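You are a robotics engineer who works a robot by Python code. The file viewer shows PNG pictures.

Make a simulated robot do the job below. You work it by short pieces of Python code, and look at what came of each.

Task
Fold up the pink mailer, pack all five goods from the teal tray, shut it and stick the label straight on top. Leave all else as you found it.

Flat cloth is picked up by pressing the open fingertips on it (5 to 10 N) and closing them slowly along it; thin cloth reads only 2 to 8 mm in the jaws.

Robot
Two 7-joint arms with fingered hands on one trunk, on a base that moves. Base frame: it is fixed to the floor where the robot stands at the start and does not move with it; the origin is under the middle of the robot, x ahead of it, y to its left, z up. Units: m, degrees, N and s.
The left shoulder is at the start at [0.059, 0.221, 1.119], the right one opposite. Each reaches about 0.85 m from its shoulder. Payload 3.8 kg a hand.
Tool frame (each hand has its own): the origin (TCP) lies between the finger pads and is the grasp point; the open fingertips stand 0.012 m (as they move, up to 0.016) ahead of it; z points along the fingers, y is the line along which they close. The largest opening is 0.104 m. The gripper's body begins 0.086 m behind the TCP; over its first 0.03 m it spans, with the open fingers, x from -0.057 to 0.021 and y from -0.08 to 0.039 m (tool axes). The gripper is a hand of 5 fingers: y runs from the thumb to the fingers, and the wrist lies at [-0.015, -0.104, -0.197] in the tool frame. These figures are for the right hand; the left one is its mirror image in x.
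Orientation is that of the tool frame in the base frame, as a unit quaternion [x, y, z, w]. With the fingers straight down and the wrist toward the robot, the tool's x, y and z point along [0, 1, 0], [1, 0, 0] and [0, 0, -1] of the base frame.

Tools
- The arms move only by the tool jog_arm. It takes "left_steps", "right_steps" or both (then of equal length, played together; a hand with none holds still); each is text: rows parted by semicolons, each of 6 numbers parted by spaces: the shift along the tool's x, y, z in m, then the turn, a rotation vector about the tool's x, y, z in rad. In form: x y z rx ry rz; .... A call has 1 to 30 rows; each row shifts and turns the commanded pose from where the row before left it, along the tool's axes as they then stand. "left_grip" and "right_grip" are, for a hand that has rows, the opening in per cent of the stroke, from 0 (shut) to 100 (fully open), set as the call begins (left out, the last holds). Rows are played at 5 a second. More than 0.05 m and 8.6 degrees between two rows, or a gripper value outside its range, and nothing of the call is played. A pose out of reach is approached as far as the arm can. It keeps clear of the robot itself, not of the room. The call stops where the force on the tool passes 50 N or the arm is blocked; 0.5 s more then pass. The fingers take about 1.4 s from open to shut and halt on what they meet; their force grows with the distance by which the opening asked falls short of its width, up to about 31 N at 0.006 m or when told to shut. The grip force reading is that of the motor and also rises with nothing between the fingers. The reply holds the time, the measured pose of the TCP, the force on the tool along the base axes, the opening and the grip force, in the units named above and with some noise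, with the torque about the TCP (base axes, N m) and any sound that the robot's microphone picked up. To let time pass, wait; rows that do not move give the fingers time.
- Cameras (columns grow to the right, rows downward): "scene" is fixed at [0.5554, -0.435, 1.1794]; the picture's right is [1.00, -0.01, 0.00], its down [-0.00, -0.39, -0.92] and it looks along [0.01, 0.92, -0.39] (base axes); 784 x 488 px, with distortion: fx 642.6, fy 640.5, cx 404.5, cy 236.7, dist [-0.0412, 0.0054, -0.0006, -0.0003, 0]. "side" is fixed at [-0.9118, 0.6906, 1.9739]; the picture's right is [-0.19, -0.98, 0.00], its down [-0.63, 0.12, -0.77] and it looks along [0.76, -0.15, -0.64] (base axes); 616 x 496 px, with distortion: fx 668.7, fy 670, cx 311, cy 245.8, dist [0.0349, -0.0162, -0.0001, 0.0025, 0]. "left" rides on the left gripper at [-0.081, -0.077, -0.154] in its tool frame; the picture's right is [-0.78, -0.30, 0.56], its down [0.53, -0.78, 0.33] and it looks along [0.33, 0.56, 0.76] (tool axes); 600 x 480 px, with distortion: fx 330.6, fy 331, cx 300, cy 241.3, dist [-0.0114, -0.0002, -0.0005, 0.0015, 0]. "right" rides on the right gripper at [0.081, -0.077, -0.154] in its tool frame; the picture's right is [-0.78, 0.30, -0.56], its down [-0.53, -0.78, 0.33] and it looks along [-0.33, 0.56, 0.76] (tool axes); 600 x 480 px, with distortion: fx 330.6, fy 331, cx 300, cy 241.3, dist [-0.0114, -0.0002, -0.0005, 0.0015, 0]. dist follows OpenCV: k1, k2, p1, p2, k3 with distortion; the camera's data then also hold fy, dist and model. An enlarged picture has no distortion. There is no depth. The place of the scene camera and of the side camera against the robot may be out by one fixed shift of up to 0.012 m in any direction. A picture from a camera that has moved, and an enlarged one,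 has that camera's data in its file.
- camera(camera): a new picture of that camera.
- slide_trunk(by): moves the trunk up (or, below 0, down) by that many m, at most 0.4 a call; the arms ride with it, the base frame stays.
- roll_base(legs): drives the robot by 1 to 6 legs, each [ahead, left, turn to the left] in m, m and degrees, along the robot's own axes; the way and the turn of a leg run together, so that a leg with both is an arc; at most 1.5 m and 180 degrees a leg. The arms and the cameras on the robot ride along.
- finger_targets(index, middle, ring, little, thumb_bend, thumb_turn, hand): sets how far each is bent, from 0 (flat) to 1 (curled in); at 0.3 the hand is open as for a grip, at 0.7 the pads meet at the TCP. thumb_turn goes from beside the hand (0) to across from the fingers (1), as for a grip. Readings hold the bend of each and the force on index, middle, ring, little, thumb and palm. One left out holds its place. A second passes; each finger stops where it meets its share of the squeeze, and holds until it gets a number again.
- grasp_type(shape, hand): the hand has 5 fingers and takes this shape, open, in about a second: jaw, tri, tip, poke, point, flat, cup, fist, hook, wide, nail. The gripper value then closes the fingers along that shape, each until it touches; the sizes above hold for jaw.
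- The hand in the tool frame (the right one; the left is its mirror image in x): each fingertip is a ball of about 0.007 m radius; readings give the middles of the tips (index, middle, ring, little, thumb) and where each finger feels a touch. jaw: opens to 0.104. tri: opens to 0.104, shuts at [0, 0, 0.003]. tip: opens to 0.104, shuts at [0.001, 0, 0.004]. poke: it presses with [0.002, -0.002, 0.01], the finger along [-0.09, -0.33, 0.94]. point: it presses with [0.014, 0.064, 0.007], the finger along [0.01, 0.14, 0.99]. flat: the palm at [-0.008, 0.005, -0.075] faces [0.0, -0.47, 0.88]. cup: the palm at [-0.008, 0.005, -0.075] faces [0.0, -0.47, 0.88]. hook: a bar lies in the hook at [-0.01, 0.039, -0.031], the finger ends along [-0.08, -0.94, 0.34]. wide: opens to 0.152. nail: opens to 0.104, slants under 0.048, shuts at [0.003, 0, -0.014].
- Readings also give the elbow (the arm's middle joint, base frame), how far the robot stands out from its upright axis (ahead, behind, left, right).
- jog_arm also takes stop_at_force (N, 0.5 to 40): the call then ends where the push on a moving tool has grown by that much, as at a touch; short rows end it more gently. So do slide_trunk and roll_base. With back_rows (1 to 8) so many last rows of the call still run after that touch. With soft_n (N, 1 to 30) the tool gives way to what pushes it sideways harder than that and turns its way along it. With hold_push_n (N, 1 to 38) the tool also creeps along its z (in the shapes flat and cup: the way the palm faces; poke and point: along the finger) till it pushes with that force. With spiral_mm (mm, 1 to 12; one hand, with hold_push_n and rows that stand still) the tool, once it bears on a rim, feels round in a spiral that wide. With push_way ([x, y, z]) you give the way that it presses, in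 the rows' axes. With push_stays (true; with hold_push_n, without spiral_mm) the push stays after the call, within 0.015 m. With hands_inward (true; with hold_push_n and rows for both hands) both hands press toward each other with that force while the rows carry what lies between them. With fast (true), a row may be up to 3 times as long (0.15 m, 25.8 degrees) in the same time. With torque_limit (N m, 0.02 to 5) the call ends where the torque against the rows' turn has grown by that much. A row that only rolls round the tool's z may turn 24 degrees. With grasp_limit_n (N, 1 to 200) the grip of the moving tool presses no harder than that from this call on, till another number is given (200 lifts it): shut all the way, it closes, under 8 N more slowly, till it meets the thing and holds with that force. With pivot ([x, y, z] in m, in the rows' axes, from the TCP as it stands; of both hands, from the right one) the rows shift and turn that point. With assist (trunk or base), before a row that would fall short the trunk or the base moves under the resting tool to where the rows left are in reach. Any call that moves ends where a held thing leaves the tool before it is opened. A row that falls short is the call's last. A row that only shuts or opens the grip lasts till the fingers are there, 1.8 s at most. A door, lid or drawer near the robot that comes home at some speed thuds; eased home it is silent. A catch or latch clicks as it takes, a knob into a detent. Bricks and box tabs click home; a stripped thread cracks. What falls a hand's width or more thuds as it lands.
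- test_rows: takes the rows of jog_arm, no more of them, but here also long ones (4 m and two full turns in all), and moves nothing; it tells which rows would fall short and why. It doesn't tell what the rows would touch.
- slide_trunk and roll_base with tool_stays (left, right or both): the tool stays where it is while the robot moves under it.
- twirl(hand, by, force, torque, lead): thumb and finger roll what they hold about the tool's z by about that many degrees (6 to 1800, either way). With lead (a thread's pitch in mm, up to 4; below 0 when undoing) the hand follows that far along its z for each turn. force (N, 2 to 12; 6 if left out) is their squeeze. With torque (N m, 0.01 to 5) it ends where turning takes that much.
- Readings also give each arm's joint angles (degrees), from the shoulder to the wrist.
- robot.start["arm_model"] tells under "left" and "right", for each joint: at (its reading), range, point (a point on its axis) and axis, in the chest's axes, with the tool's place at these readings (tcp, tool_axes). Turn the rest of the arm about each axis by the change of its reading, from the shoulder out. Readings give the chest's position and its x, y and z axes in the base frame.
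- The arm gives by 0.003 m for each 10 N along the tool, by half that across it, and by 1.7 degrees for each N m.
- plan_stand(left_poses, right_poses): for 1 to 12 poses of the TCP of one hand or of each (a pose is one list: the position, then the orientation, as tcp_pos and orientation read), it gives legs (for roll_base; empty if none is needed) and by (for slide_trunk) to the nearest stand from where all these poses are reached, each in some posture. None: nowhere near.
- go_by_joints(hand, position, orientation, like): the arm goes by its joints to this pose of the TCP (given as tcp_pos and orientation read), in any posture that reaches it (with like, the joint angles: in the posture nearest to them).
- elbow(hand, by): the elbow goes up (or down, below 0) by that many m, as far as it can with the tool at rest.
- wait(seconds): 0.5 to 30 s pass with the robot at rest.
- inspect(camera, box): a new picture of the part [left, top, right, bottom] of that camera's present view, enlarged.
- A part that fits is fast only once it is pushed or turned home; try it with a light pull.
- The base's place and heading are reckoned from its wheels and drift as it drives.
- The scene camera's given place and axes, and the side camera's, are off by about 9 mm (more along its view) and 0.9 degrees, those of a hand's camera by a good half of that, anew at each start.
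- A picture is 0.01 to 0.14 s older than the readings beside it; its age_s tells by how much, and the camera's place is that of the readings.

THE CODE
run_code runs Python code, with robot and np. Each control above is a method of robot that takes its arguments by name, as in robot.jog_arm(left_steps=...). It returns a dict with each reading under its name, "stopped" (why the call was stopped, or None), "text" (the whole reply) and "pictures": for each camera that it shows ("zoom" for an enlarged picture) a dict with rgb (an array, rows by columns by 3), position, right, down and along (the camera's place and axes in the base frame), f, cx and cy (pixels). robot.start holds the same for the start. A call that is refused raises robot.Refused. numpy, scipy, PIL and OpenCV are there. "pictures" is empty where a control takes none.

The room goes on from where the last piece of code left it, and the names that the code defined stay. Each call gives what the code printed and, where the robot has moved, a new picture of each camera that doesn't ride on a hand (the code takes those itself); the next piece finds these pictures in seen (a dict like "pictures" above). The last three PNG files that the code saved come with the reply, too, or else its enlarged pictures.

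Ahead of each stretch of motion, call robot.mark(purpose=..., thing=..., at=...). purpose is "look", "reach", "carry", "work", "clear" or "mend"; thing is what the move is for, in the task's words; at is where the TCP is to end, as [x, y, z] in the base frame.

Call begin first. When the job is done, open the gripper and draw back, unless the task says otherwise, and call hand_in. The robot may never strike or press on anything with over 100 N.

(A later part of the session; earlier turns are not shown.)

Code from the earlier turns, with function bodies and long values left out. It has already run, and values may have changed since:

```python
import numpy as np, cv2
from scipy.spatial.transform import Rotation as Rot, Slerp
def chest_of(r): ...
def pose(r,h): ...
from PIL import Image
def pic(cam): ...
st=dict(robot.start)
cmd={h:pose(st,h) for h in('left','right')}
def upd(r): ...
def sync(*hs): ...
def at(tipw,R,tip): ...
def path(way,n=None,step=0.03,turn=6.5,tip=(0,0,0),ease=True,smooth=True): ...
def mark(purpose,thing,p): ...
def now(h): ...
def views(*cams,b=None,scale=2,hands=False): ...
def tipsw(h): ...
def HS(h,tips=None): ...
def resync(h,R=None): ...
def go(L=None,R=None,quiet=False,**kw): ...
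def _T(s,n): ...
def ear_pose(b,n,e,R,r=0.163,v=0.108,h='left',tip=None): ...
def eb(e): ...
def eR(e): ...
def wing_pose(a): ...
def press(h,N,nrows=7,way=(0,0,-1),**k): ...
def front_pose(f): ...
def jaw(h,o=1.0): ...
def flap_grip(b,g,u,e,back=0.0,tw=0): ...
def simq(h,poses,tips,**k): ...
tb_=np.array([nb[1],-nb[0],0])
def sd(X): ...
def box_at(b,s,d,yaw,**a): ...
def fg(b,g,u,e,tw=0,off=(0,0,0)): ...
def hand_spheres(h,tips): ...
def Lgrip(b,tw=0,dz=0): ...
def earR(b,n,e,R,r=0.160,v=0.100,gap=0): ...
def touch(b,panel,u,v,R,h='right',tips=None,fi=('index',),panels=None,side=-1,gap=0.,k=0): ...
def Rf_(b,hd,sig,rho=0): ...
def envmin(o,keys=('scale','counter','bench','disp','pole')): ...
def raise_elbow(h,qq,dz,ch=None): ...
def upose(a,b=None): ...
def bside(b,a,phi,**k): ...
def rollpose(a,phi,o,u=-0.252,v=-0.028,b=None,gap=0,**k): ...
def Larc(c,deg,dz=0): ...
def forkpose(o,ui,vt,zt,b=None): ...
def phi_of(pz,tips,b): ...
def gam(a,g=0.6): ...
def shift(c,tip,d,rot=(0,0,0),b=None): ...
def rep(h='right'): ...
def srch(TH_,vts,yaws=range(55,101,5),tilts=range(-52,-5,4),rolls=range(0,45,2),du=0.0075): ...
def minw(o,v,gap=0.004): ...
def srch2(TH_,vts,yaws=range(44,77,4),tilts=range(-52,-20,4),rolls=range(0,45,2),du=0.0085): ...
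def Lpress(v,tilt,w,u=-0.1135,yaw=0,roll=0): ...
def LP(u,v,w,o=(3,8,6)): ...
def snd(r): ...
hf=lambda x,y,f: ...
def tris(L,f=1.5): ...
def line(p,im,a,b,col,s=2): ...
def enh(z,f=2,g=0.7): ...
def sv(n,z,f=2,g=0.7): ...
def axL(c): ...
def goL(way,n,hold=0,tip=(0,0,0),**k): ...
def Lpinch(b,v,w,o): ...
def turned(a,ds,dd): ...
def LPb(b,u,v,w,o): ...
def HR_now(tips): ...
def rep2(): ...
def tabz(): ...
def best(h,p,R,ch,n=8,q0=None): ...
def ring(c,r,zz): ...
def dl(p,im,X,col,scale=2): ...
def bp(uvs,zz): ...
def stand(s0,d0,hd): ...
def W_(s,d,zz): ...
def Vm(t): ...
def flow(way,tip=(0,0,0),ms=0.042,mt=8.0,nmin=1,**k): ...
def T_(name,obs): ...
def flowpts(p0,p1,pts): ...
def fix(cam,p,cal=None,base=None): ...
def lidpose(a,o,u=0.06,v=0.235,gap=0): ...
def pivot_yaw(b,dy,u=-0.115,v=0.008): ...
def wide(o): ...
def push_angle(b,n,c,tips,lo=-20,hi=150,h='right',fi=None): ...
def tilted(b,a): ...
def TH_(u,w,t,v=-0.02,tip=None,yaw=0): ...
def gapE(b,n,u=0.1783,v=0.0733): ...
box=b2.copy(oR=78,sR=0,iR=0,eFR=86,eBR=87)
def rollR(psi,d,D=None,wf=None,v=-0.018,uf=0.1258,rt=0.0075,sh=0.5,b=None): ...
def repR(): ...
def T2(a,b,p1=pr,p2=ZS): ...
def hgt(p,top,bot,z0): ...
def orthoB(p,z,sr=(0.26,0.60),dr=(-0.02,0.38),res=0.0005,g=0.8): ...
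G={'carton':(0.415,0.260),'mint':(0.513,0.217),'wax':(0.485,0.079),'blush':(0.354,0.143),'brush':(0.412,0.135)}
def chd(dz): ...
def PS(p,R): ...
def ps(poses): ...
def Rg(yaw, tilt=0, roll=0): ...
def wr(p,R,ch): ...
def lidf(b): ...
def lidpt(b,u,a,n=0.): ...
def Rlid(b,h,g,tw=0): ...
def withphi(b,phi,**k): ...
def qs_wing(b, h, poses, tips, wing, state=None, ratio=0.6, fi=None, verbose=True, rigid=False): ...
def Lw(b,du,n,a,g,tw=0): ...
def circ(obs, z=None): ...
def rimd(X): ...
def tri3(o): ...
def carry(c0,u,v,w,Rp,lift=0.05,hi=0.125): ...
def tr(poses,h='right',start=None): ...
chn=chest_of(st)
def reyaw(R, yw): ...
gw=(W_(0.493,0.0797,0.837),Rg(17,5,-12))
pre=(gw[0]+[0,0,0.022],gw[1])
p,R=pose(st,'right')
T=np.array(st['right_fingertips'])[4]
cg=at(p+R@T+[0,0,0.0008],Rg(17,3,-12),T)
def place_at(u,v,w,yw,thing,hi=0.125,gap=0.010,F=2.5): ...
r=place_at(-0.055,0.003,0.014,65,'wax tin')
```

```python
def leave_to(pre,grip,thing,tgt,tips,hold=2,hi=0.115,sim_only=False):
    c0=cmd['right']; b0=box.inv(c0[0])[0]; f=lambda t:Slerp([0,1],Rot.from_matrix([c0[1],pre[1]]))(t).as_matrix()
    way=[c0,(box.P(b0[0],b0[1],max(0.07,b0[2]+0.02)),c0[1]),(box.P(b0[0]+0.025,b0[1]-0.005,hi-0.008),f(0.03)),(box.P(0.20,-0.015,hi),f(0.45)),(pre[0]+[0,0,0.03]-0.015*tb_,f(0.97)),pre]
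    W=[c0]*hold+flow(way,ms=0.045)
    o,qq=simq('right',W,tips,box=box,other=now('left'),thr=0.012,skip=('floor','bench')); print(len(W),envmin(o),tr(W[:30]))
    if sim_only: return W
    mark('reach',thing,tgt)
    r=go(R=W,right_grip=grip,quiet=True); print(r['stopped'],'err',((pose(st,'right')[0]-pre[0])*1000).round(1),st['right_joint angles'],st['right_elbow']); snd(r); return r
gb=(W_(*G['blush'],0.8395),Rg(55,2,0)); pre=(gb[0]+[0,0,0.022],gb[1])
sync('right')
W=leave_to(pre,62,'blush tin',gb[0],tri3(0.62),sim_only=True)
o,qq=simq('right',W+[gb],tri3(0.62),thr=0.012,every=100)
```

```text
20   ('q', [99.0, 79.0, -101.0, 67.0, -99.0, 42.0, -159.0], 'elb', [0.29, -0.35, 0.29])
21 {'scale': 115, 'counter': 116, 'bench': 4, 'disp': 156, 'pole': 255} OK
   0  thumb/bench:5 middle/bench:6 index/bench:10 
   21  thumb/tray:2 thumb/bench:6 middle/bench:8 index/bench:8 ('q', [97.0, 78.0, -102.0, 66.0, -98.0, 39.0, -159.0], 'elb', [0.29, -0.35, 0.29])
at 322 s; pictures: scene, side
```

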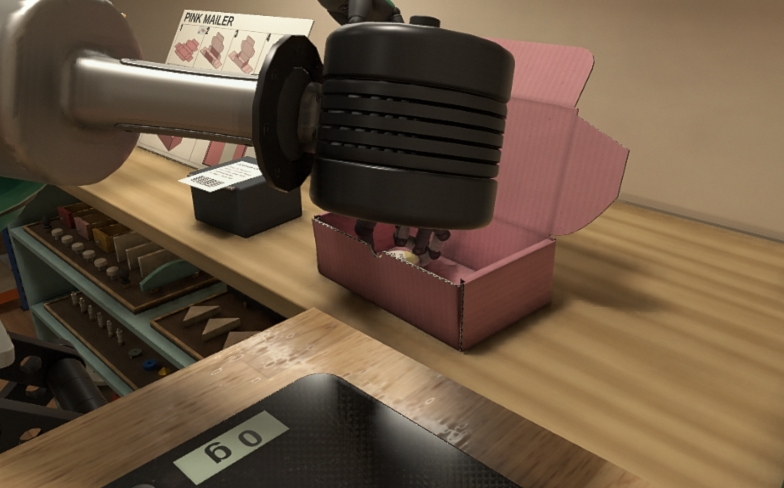

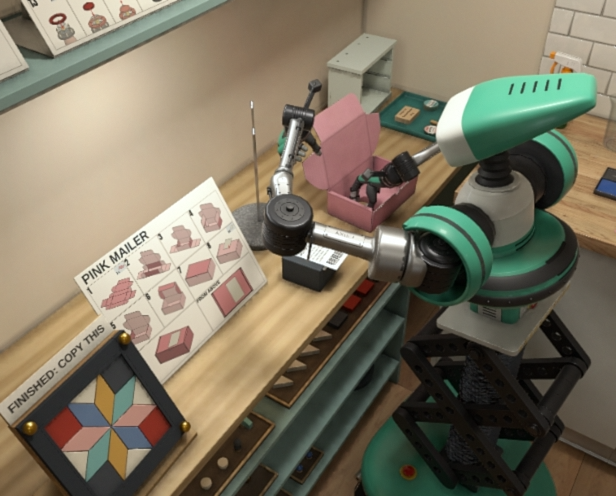

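```python
gb=(W_(0.359,0.144,0.839),Rg(57,2,0)); pre=(gb[0]+[0,0,0.024],gb[1])
r=leave_to(pre,61,'blush tin',gb[0],tri3(0.62),hold=3)
V=views('right'); PB=V['right']
Image.fromarray(np.hstack([orthoB(PB,0.8455),orthoB(PB,0.842)])).save('b.png')
```

```text
21   ('q', [99.0, 79.0, -101.0, 66.0, -96.0, 42.0, -164.0], 'elb', [0.29, -0.35, 0.29])
22 {'scale': 115, 'counter': 116, 'bench': 4, 'disp': 156, 'pole': 255} OK
None err [-0.6 -1.2  2.3] [89.2, 79.4, -89.3, 66.1, -98.2, 42.4, -163.8] [0.5191, -0.226, 1.1098]
at 327 s; pictures: scene, side, v_right.png, b.png
```

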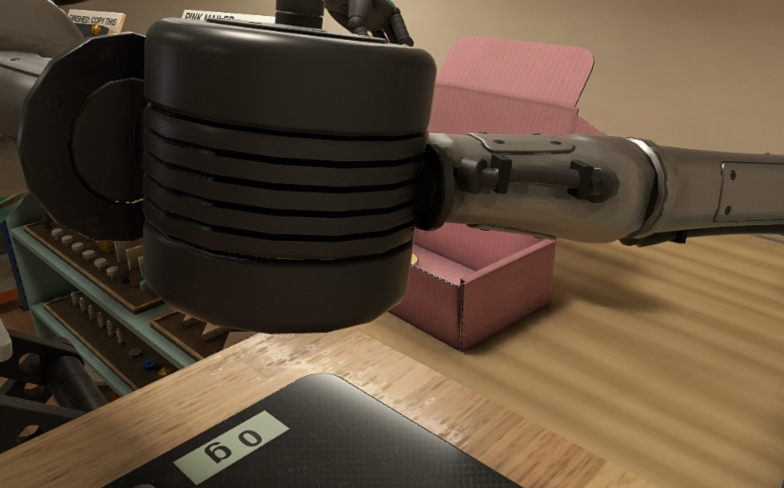

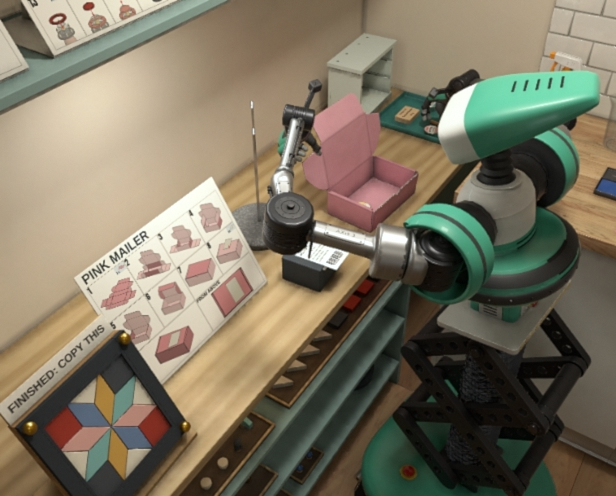

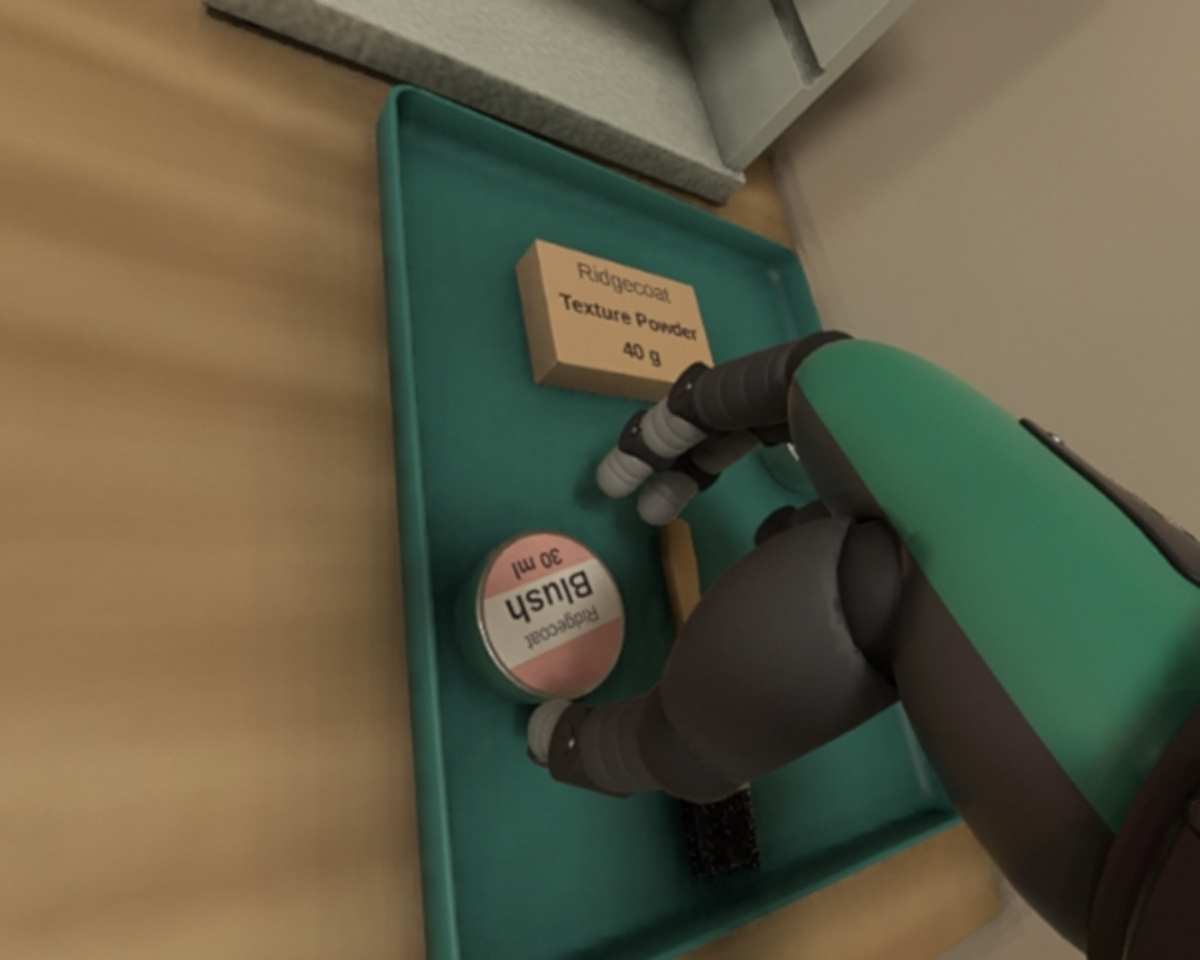

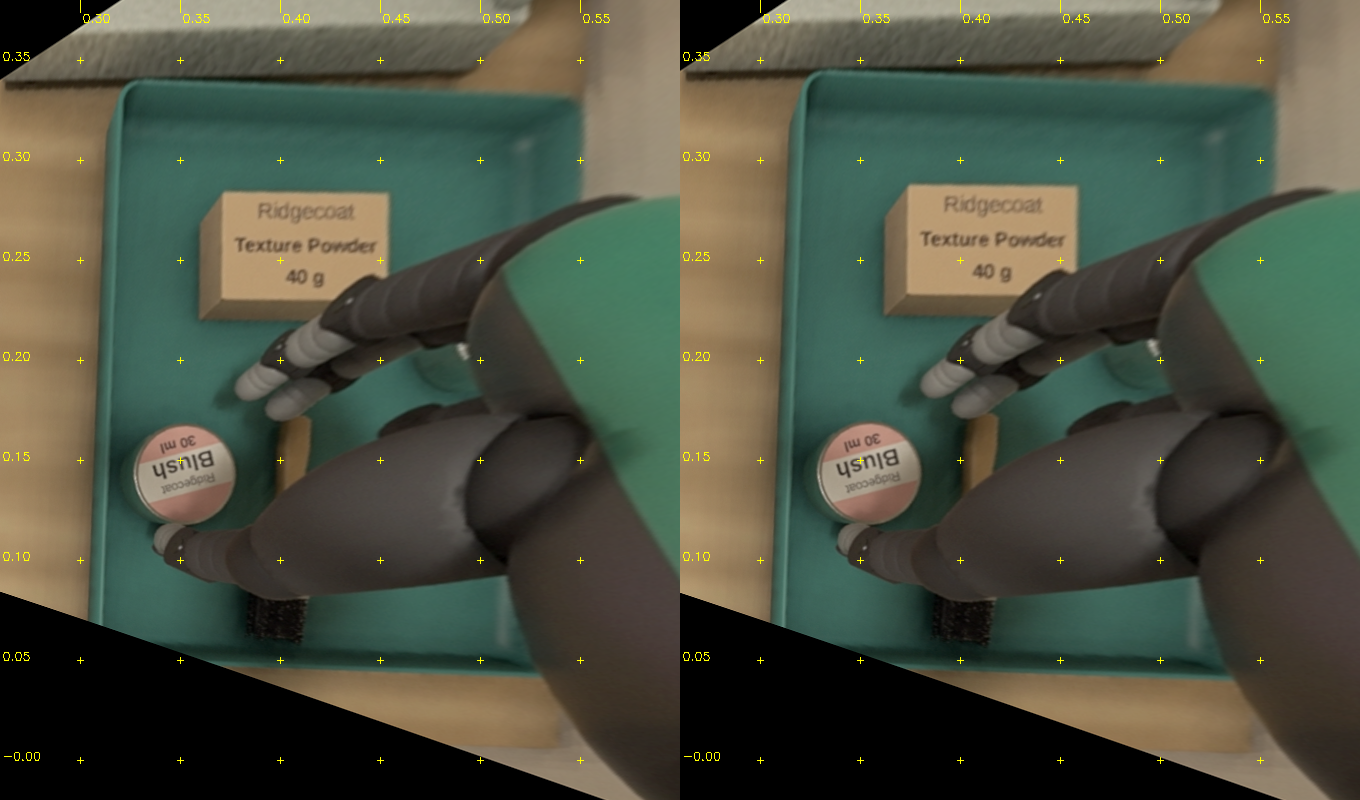

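```python
p,R=pose(st,'right'); e=p-cmd['right'][0]
gb=(W_(0.354,0.143,0.839)-e*[1,1,0.5],Rg(57,2,0))
mark('reach','blush tin',gb[0])
r=go(R=[(gb[0]+[0,0,0.020],gb[1])]+path([(gb[0]+[0,0,0.020],gb[1]),gb],n=3,ease=False),stop_at_force=3,quiet=True)
print(r['stopped'],st['right_wrist_force'],st['right_finger forces'],tipsw('right')[:,2].round(4),st['right_touch'] if 'right_touch' in r else None)
if tipsw('right')[4,2]<0.839:
    r=go(R=[cmd['right']]*5,right_grip=0,grasp_limit_n=15,quiet=True); print(st['right_finger forces'],st['right_width'],tipsw('right')[:,2].round(4),pose(st,'right')[0])
    if st['right_width']>0.035 and st['right_finger forces'][4]>2:
        r=place_at(0.0,0.003,pose(st,'right')[0][2]-0.8244,70,'blush tin')
V=views('right',b=box)
```

```text
None [0.4, 0.6, -1.0] [0.0, 0.0, 0.1, 0.1, 0.1, 0.0] [0.837  0.8375 0.8946 0.9022 0.8356] None
[6.7, 7.2, 0.1, 0.0, 13.9, 0.1] 0.043 [0.8379 0.8374 0.9047 0.9104 0.8366] [ 0.9257 -0.0613  0.8412]
carry None ff [6.6, 7.3, 0.0, 0.0, 13.6, 0.1] w 0.0428 at [[-0.0002  0.0023  0.0265]]
down stopped in row 3 (right hand): the force on the tool changed by as much as was asked; the commanded pose now lies on the row's line, as far along as the tool got [0.5, -0.1, -0.7] at [[0.0008 0.0033 0.0166]] [6.7, 7.2, 0.0, 0.0, 13.7, 0.1]
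at 337 s; pictures: scene, side, v_right.png
```

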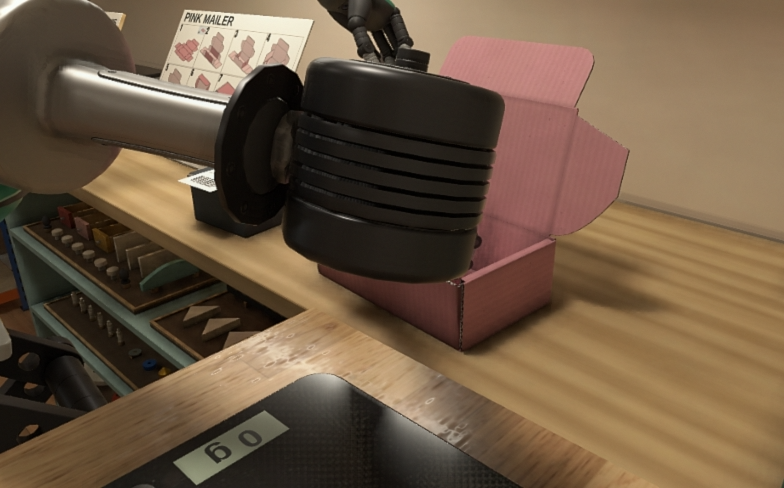

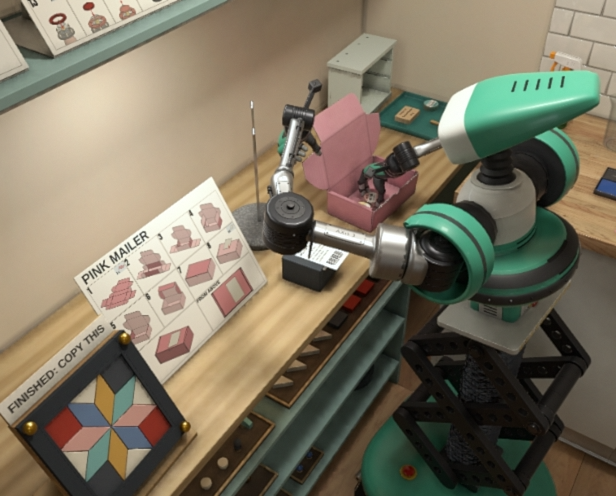

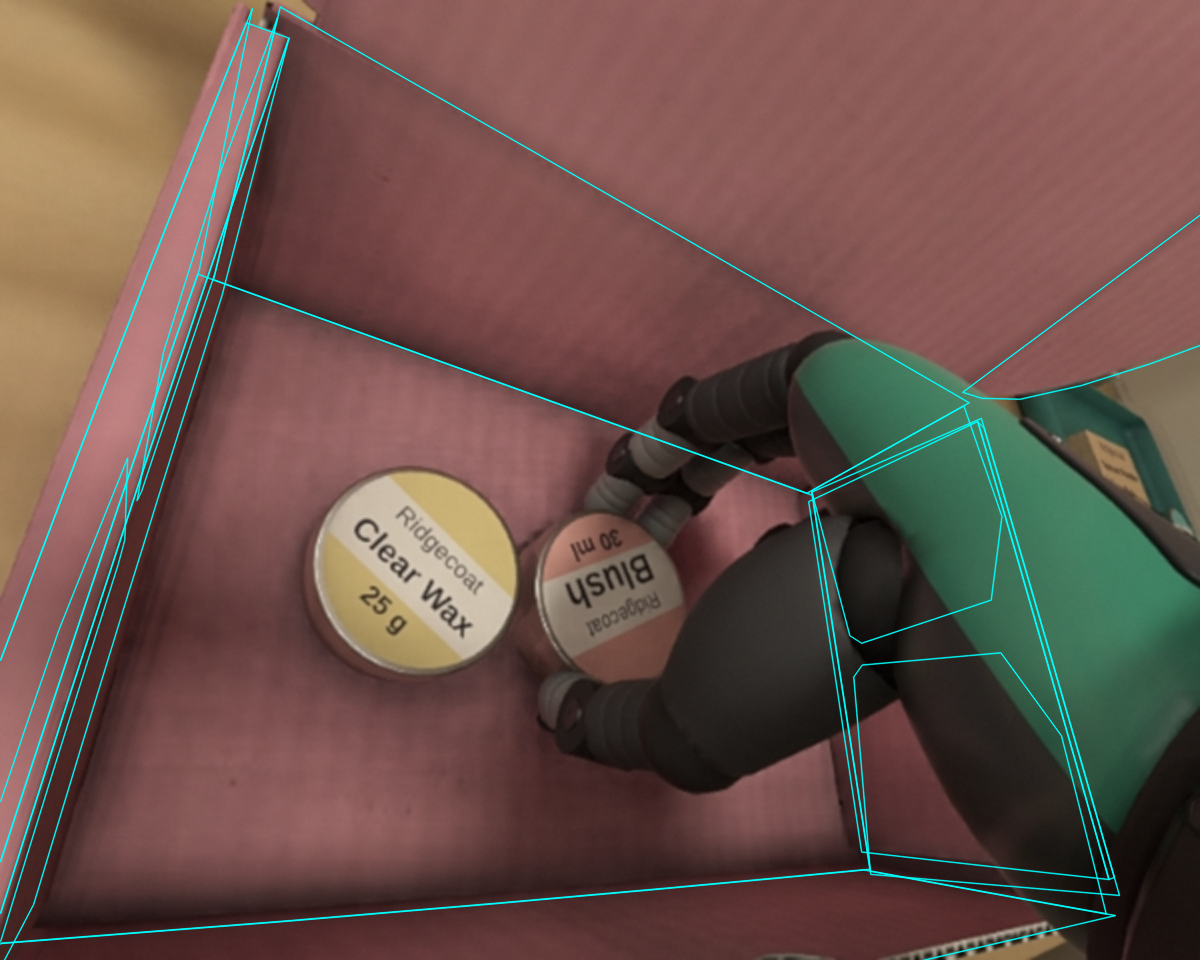

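```python
sync('right')
TIPg=np.array([0,0.088,-0.004])
for yw,tl in((36,12),(36,15),(36,18),(28,15)):
    c=at(W_(0.517,0.2145,0.853),Rg(yw,tl,0),TIPg); print(yw,tl,'%.3f'%wr(*c,chn),tr([(W_(0.3,0.12,0.94),Rg(40,10,0)),c]))
hovm=at(W_(0.485,0.195,0.925),Rg(33,13,0),TIPg); print(sd(hovm[0]),hovm[0])
W=leave_to(hovm,61,'mint tin',hovm[0],tri3(0.62),hold=3,sim_only=True)
```

```text
36 12 0.603 OK
36 15 0.598 OK
36 18 0.594 OK
28 15 0.600 OK
[[0.4138 0.1488]] [ 0.9753 -0.0978  0.9013]
   21   ('q', [89.0, 77.0, -87.0, 66.0, -129.0, 46.0, -125.0], 'elb', [0.29, -0.35, 0.29])
22 {'scale': 103, 'counter': 116, 'bench': 7, 'disp': 174, 'pole': 264} OK
at 337 s; pictures: scene, side
```

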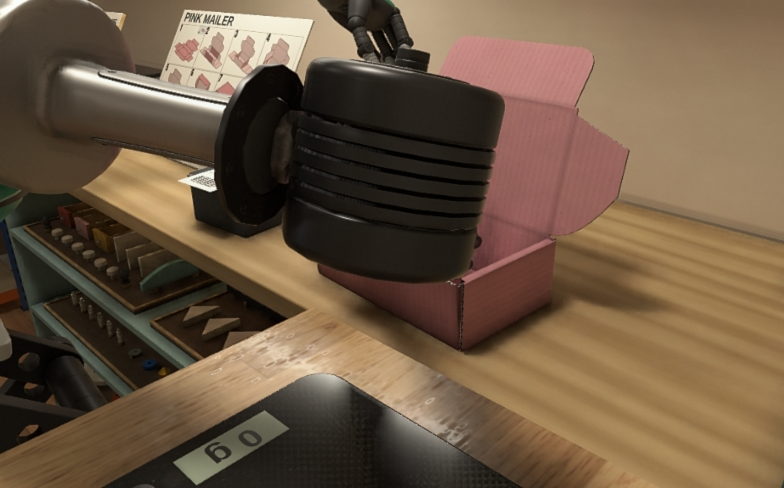

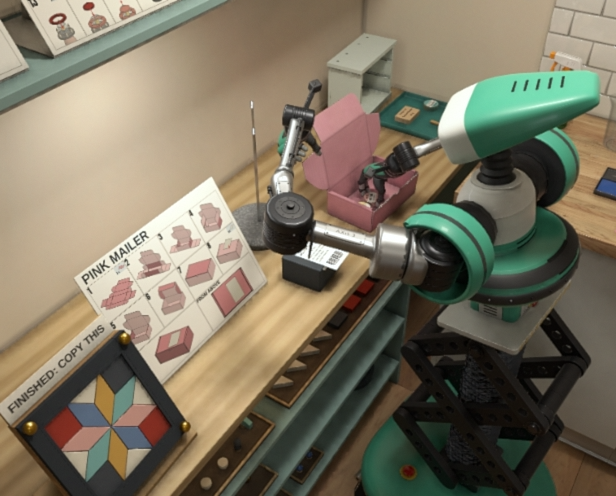

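```python
hovm=at(W_(0.485,0.195,0.925),Rg(33,12,0),TIPg)
tgt=at(W_(0.517,0.2145,0.853),Rg(33,12,0),TIPg)
r=leave_to(hovm,61,'mint tin',tgt[0],tri3(0.62),hold=3)
V=views('right'); PM=V['right']
r=upd(robot.finger_targets(index=0.13,middle=0.13,thumb_bend=0.3,thumb_turn=0.0,hand='right'))
TD=np.array(st['right_fingertips']); print(TD,st['right_bend'],tipsw('right')[:,2].round(4))
Image.fromarray(np.hstack([orthoB(PM,0.8455)])).save('b.png')
p2=pic('right'); sv('c.png',p2,2,0.8)
```

```text
21   ('q', [90.0, 77.0, -87.0, 65.0, -127.0, 47.0, -126.0], 'elb', [0.29, -0.34, 0.29])
22 {'scale': 103, 'counter': 116, 'bench': 7, 'disp': 174, 'pole': 264} OK
None err [-0.3  0.6  1.1] [87.5, 77.3, -84.3, 65.6, -127.8, 47.4, -126.1] [0.5255, -0.2156, 1.1115]
[[ 0.0076  0.0679 -0.0018]
 [-0.0102  0.0684  0.0005]
 [-0.0252 -0.0072 -0.0557]
 [-0.0361 -0.0082 -0.0621]
 [ 0.0273 -0.061  -0.0015]] [0.25, 0.25, 0.95, 0.96, 0.31, 0.82] [0.9201 0.9179 0.9568 0.9629 0.8927]
at 345 s; pictures: scene, side, v_right.png, b.png, c.png
```

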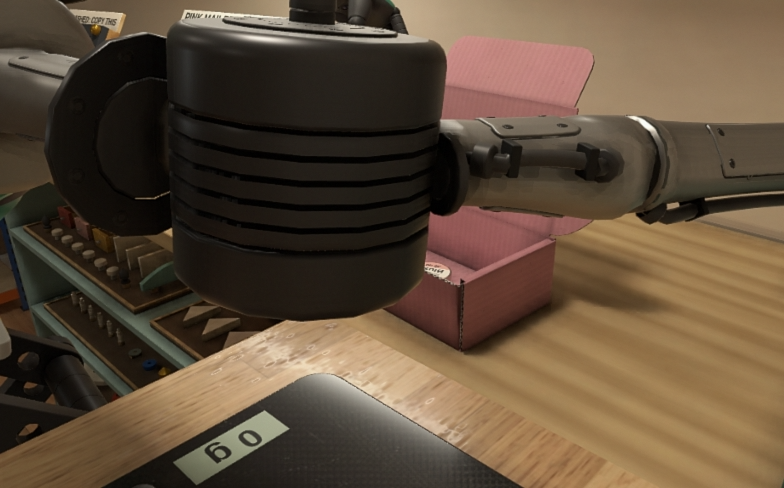

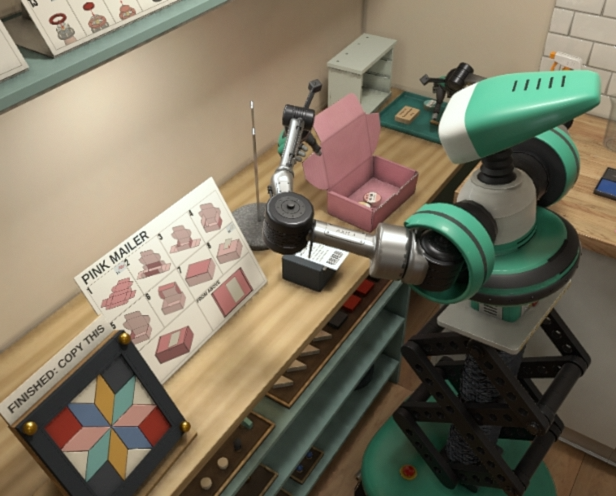

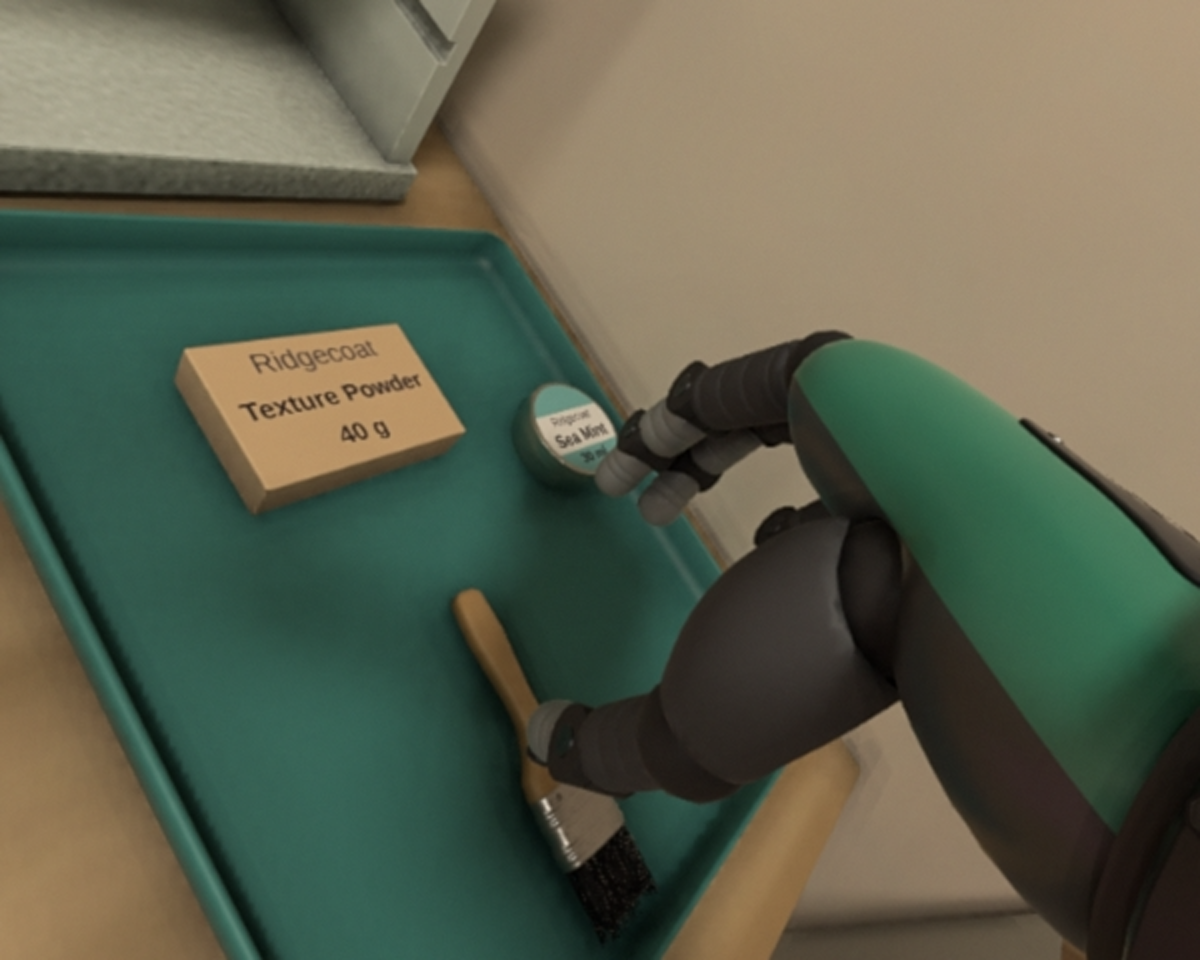

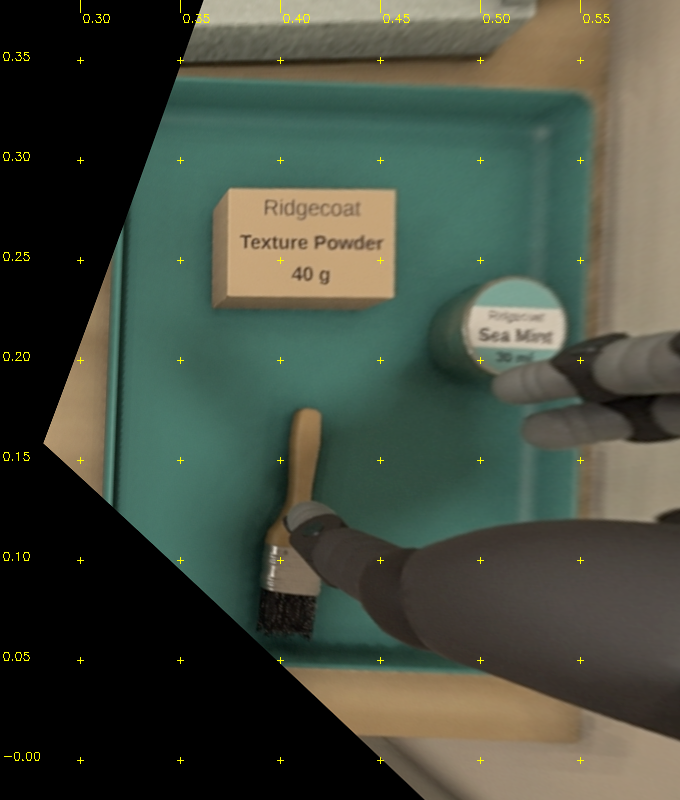

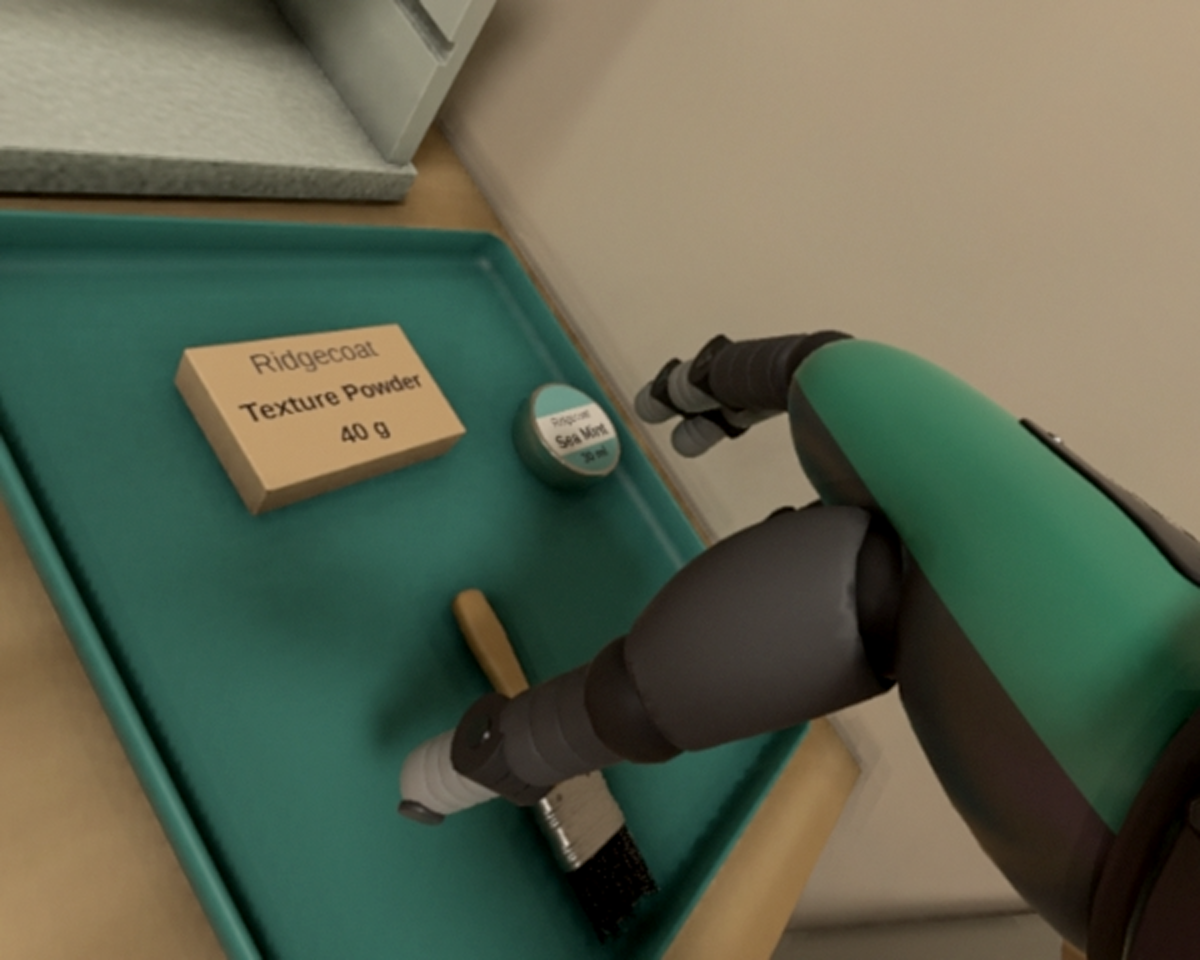

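```python
r=robot.camera(camera='right'); print({k:v for k,v in r.items() if k!='pictures'})
sv('c.png',fix('right',r['pictures']['right']),2,0.8)
```

```text
{'stopped': None, 'text': 'taken', 'taken': ''}
at 345 s; pictures: c.png
```

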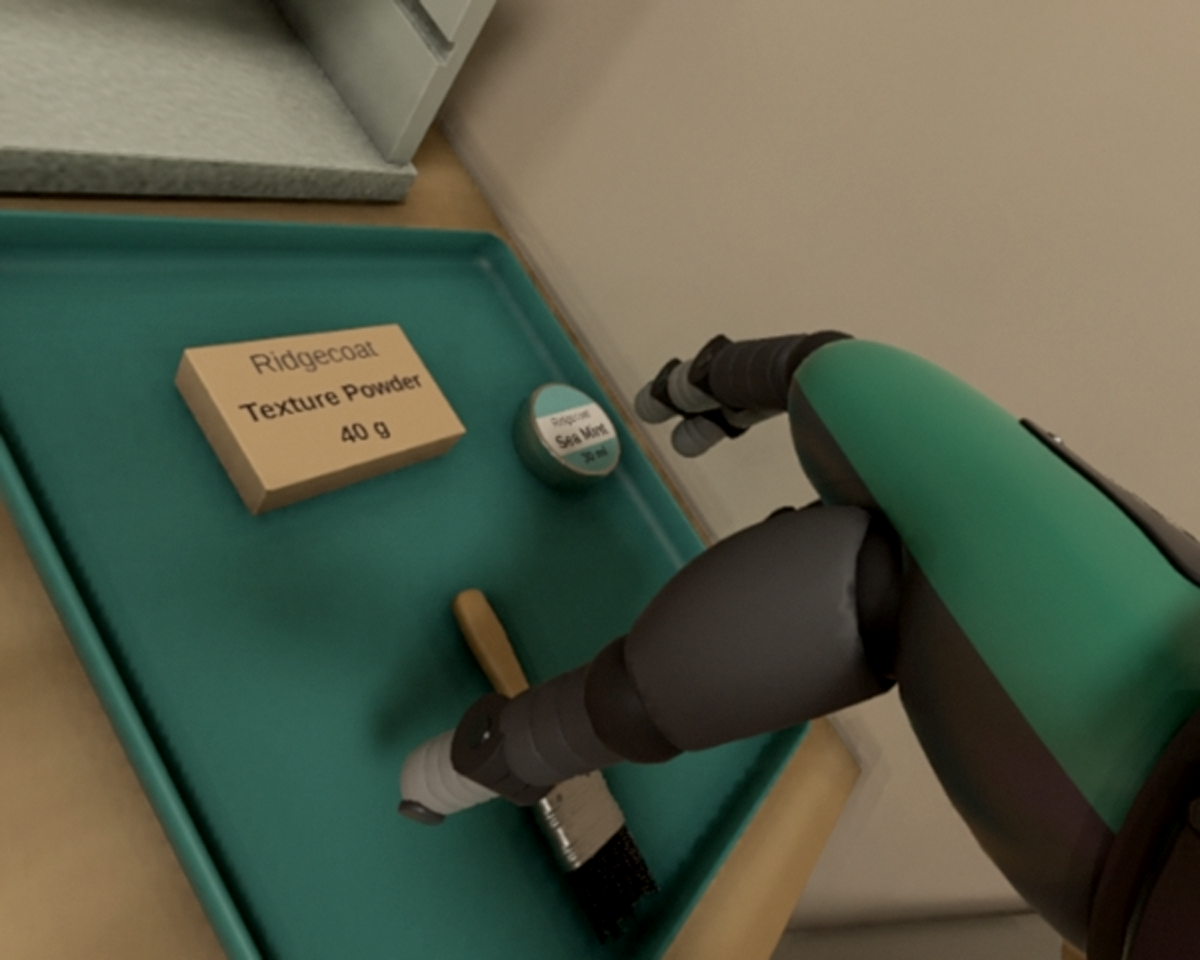

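```python
c=at(W_(0.510,0.210,0.912),Rg(33,12,0),TIPg)
r=go(R=path([cmd['right'],c],n=5),quiet=True)
TD=np.array(st['right_fingertips']); print(st['t'],TD,st['right_bend'],tipsw('right')[:,2].round(4),st['right_shape'])
sv('c.png',pic('right'),2,0.8)
```

```text
346.3 [[ 0.0086  0.0818 -0.0095]
 [-0.011   0.0847 -0.0049]
 [-0.0252 -0.0072 -0.0557]
 [-0.0361 -0.0082 -0.0621]
 [ 0.0582 -0.0588 -0.0121]] [0.14, 0.14, 0.95, 0.96, 0.29, 0.61] [0.9167 0.9127 0.9431 0.9491 0.8899] fingers
at 346 s; pictures: scene, side, c.png
```

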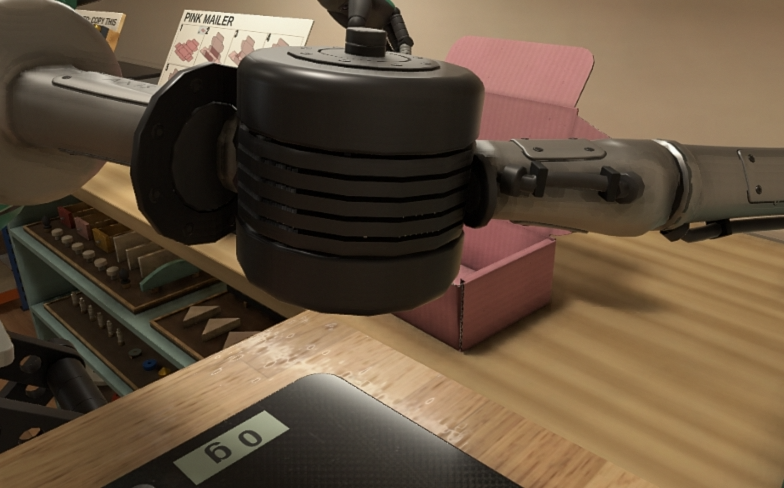

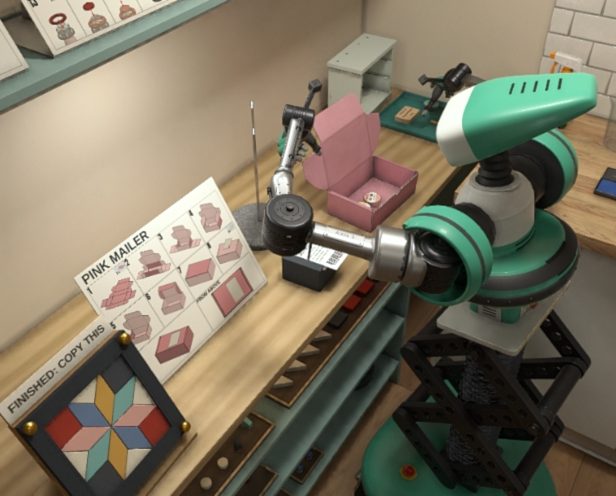

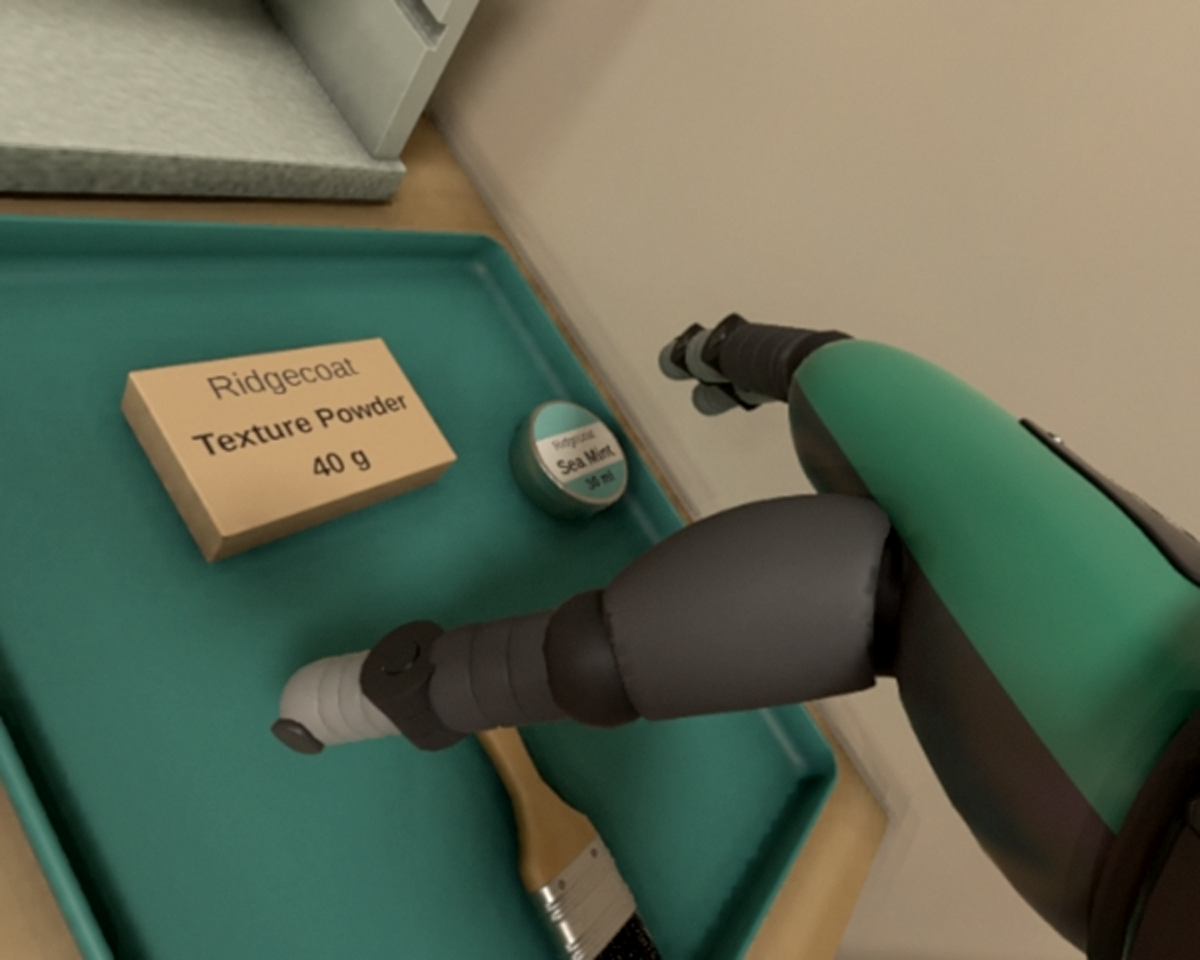

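```python
TM=np.array([-0.011,0.0855,-0.0053]); e=(pose(st,'right')[0]-cmd['right'][0])*[1,1,0]
Rm=Rg(33,12,4)
c1=at(W_(0.516,0.214,0.872)-e,Rm,TM); c2=at(W_(0.516,0.214,0.846)-e,Rm,TM); print(wr(*c2,chest_of(st)))
r=go(R=path([cmd['right'],c1],n=5,tip=TM),quiet=True); print(st['right_bend'],tipsw('right')[:,2].round(4),sd(tipsw('right')[:2]),st['right_elbow'])
if tipsw('right')[4,2]>0.862:
    r=go(R=path([c1,c2],n=4,ease=False),stop_at_force=2,quiet=True)
    print(r['stopped'],st['right_wrist_force'],st['right_finger forces'],st['right_bend'],tipsw('right')[:,2].round(4),sd(tipsw('right')[:2]),st['right_elbow'])
sv('c.png',pic('right'),2,0.8)
```

```text
0.6089074307482072
[0.14, 0.13, 0.95, 0.96, 0.33, 0.46] [0.8743 0.8719 0.9029 0.9096 0.8607] [[0.5029 0.2281]
 [0.5192 0.2146]] [0.5595, -0.1461, 1.0782]
at 348 s; pictures: scene, side, c.png
```

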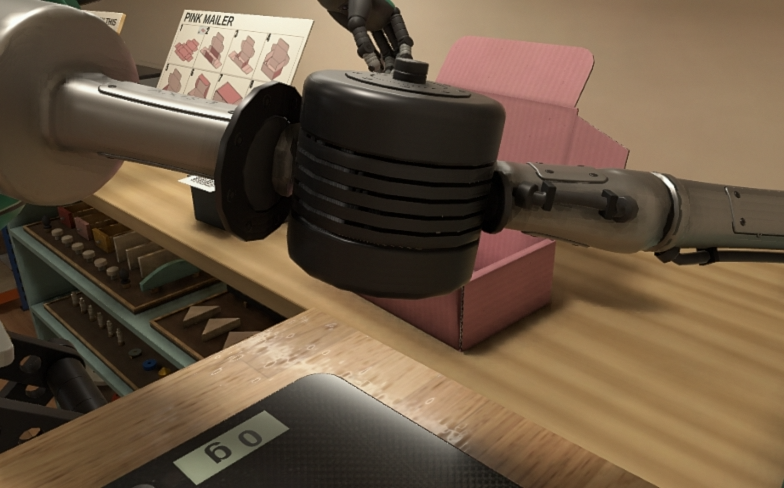

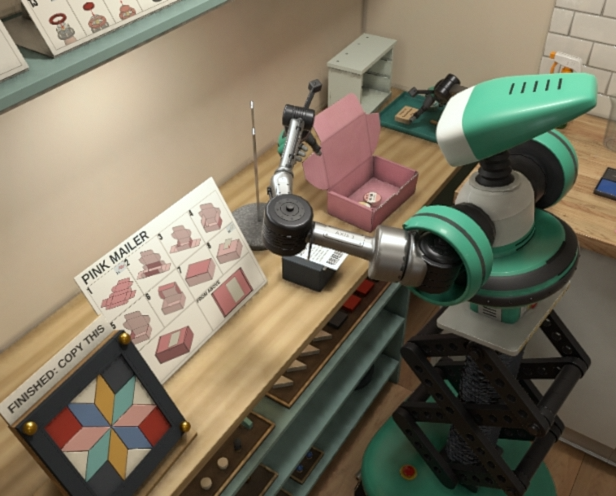

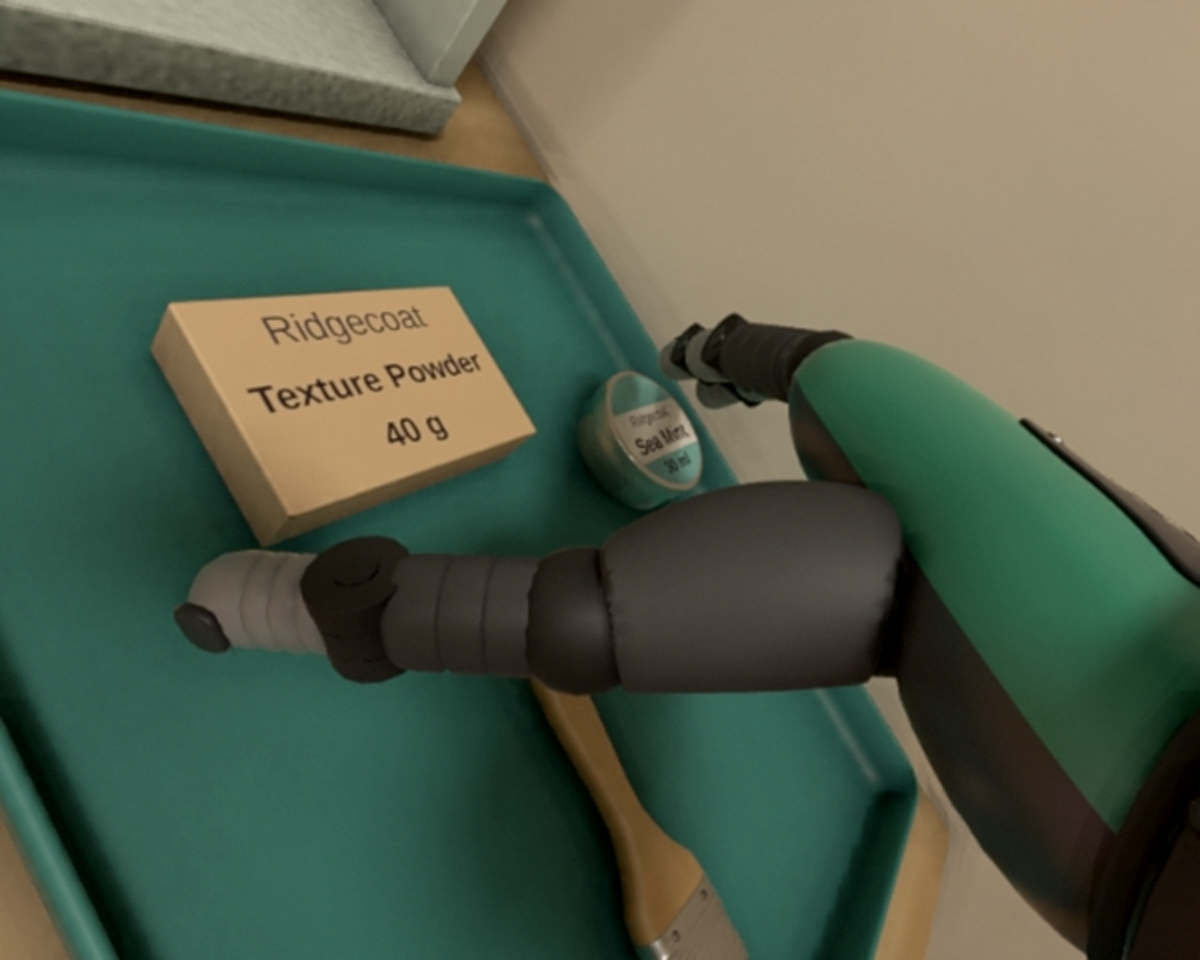

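```python
TM=np.array(st['right_fingertips'])[1]; e=(pose(st,'right')[0]-cmd['right'][0])*[1,1,0]
Rm=Rg(33,12,1); c2=at(W_(0.517,0.215,0.846)-e,Rm,TM)
r=go(R=path([cmd['right'],c2],n=5,ease=False,tip=TM),stop_at_force=2,quiet=True)
print(r['stopped'],st['right_wrist_force'],st['right_finger forces'],st['right_bend'],tipsw('right')[:,2].round(4),sd(tipsw('right')[:2]),st['right_elbow'],r.get('right_touch'))
sv('c.png',pic('right'),2,0.8)
```

```text
stopped in row 5 (right hand): the force on the tool changed by as much as was asked; the commanded pose now lies on the row's line, as far along as the tool got [0.8, 0.2, 1.3] [0.0, 1.9, 0.1, 0.0, 0.1, 0.0] [0.14, 0.13, 0.95, 0.96, 0.3, 0.22] [0.851  0.8476 0.8776 0.8838 0.8649] [[0.4998 0.228 ]
 [0.5162 0.2148]] [0.557, -0.1447, 1.074] [None, [-0.0118, 0.0857, 0.0009], None, None, None]
at 350 s; pictures: scene, side, c.png
```

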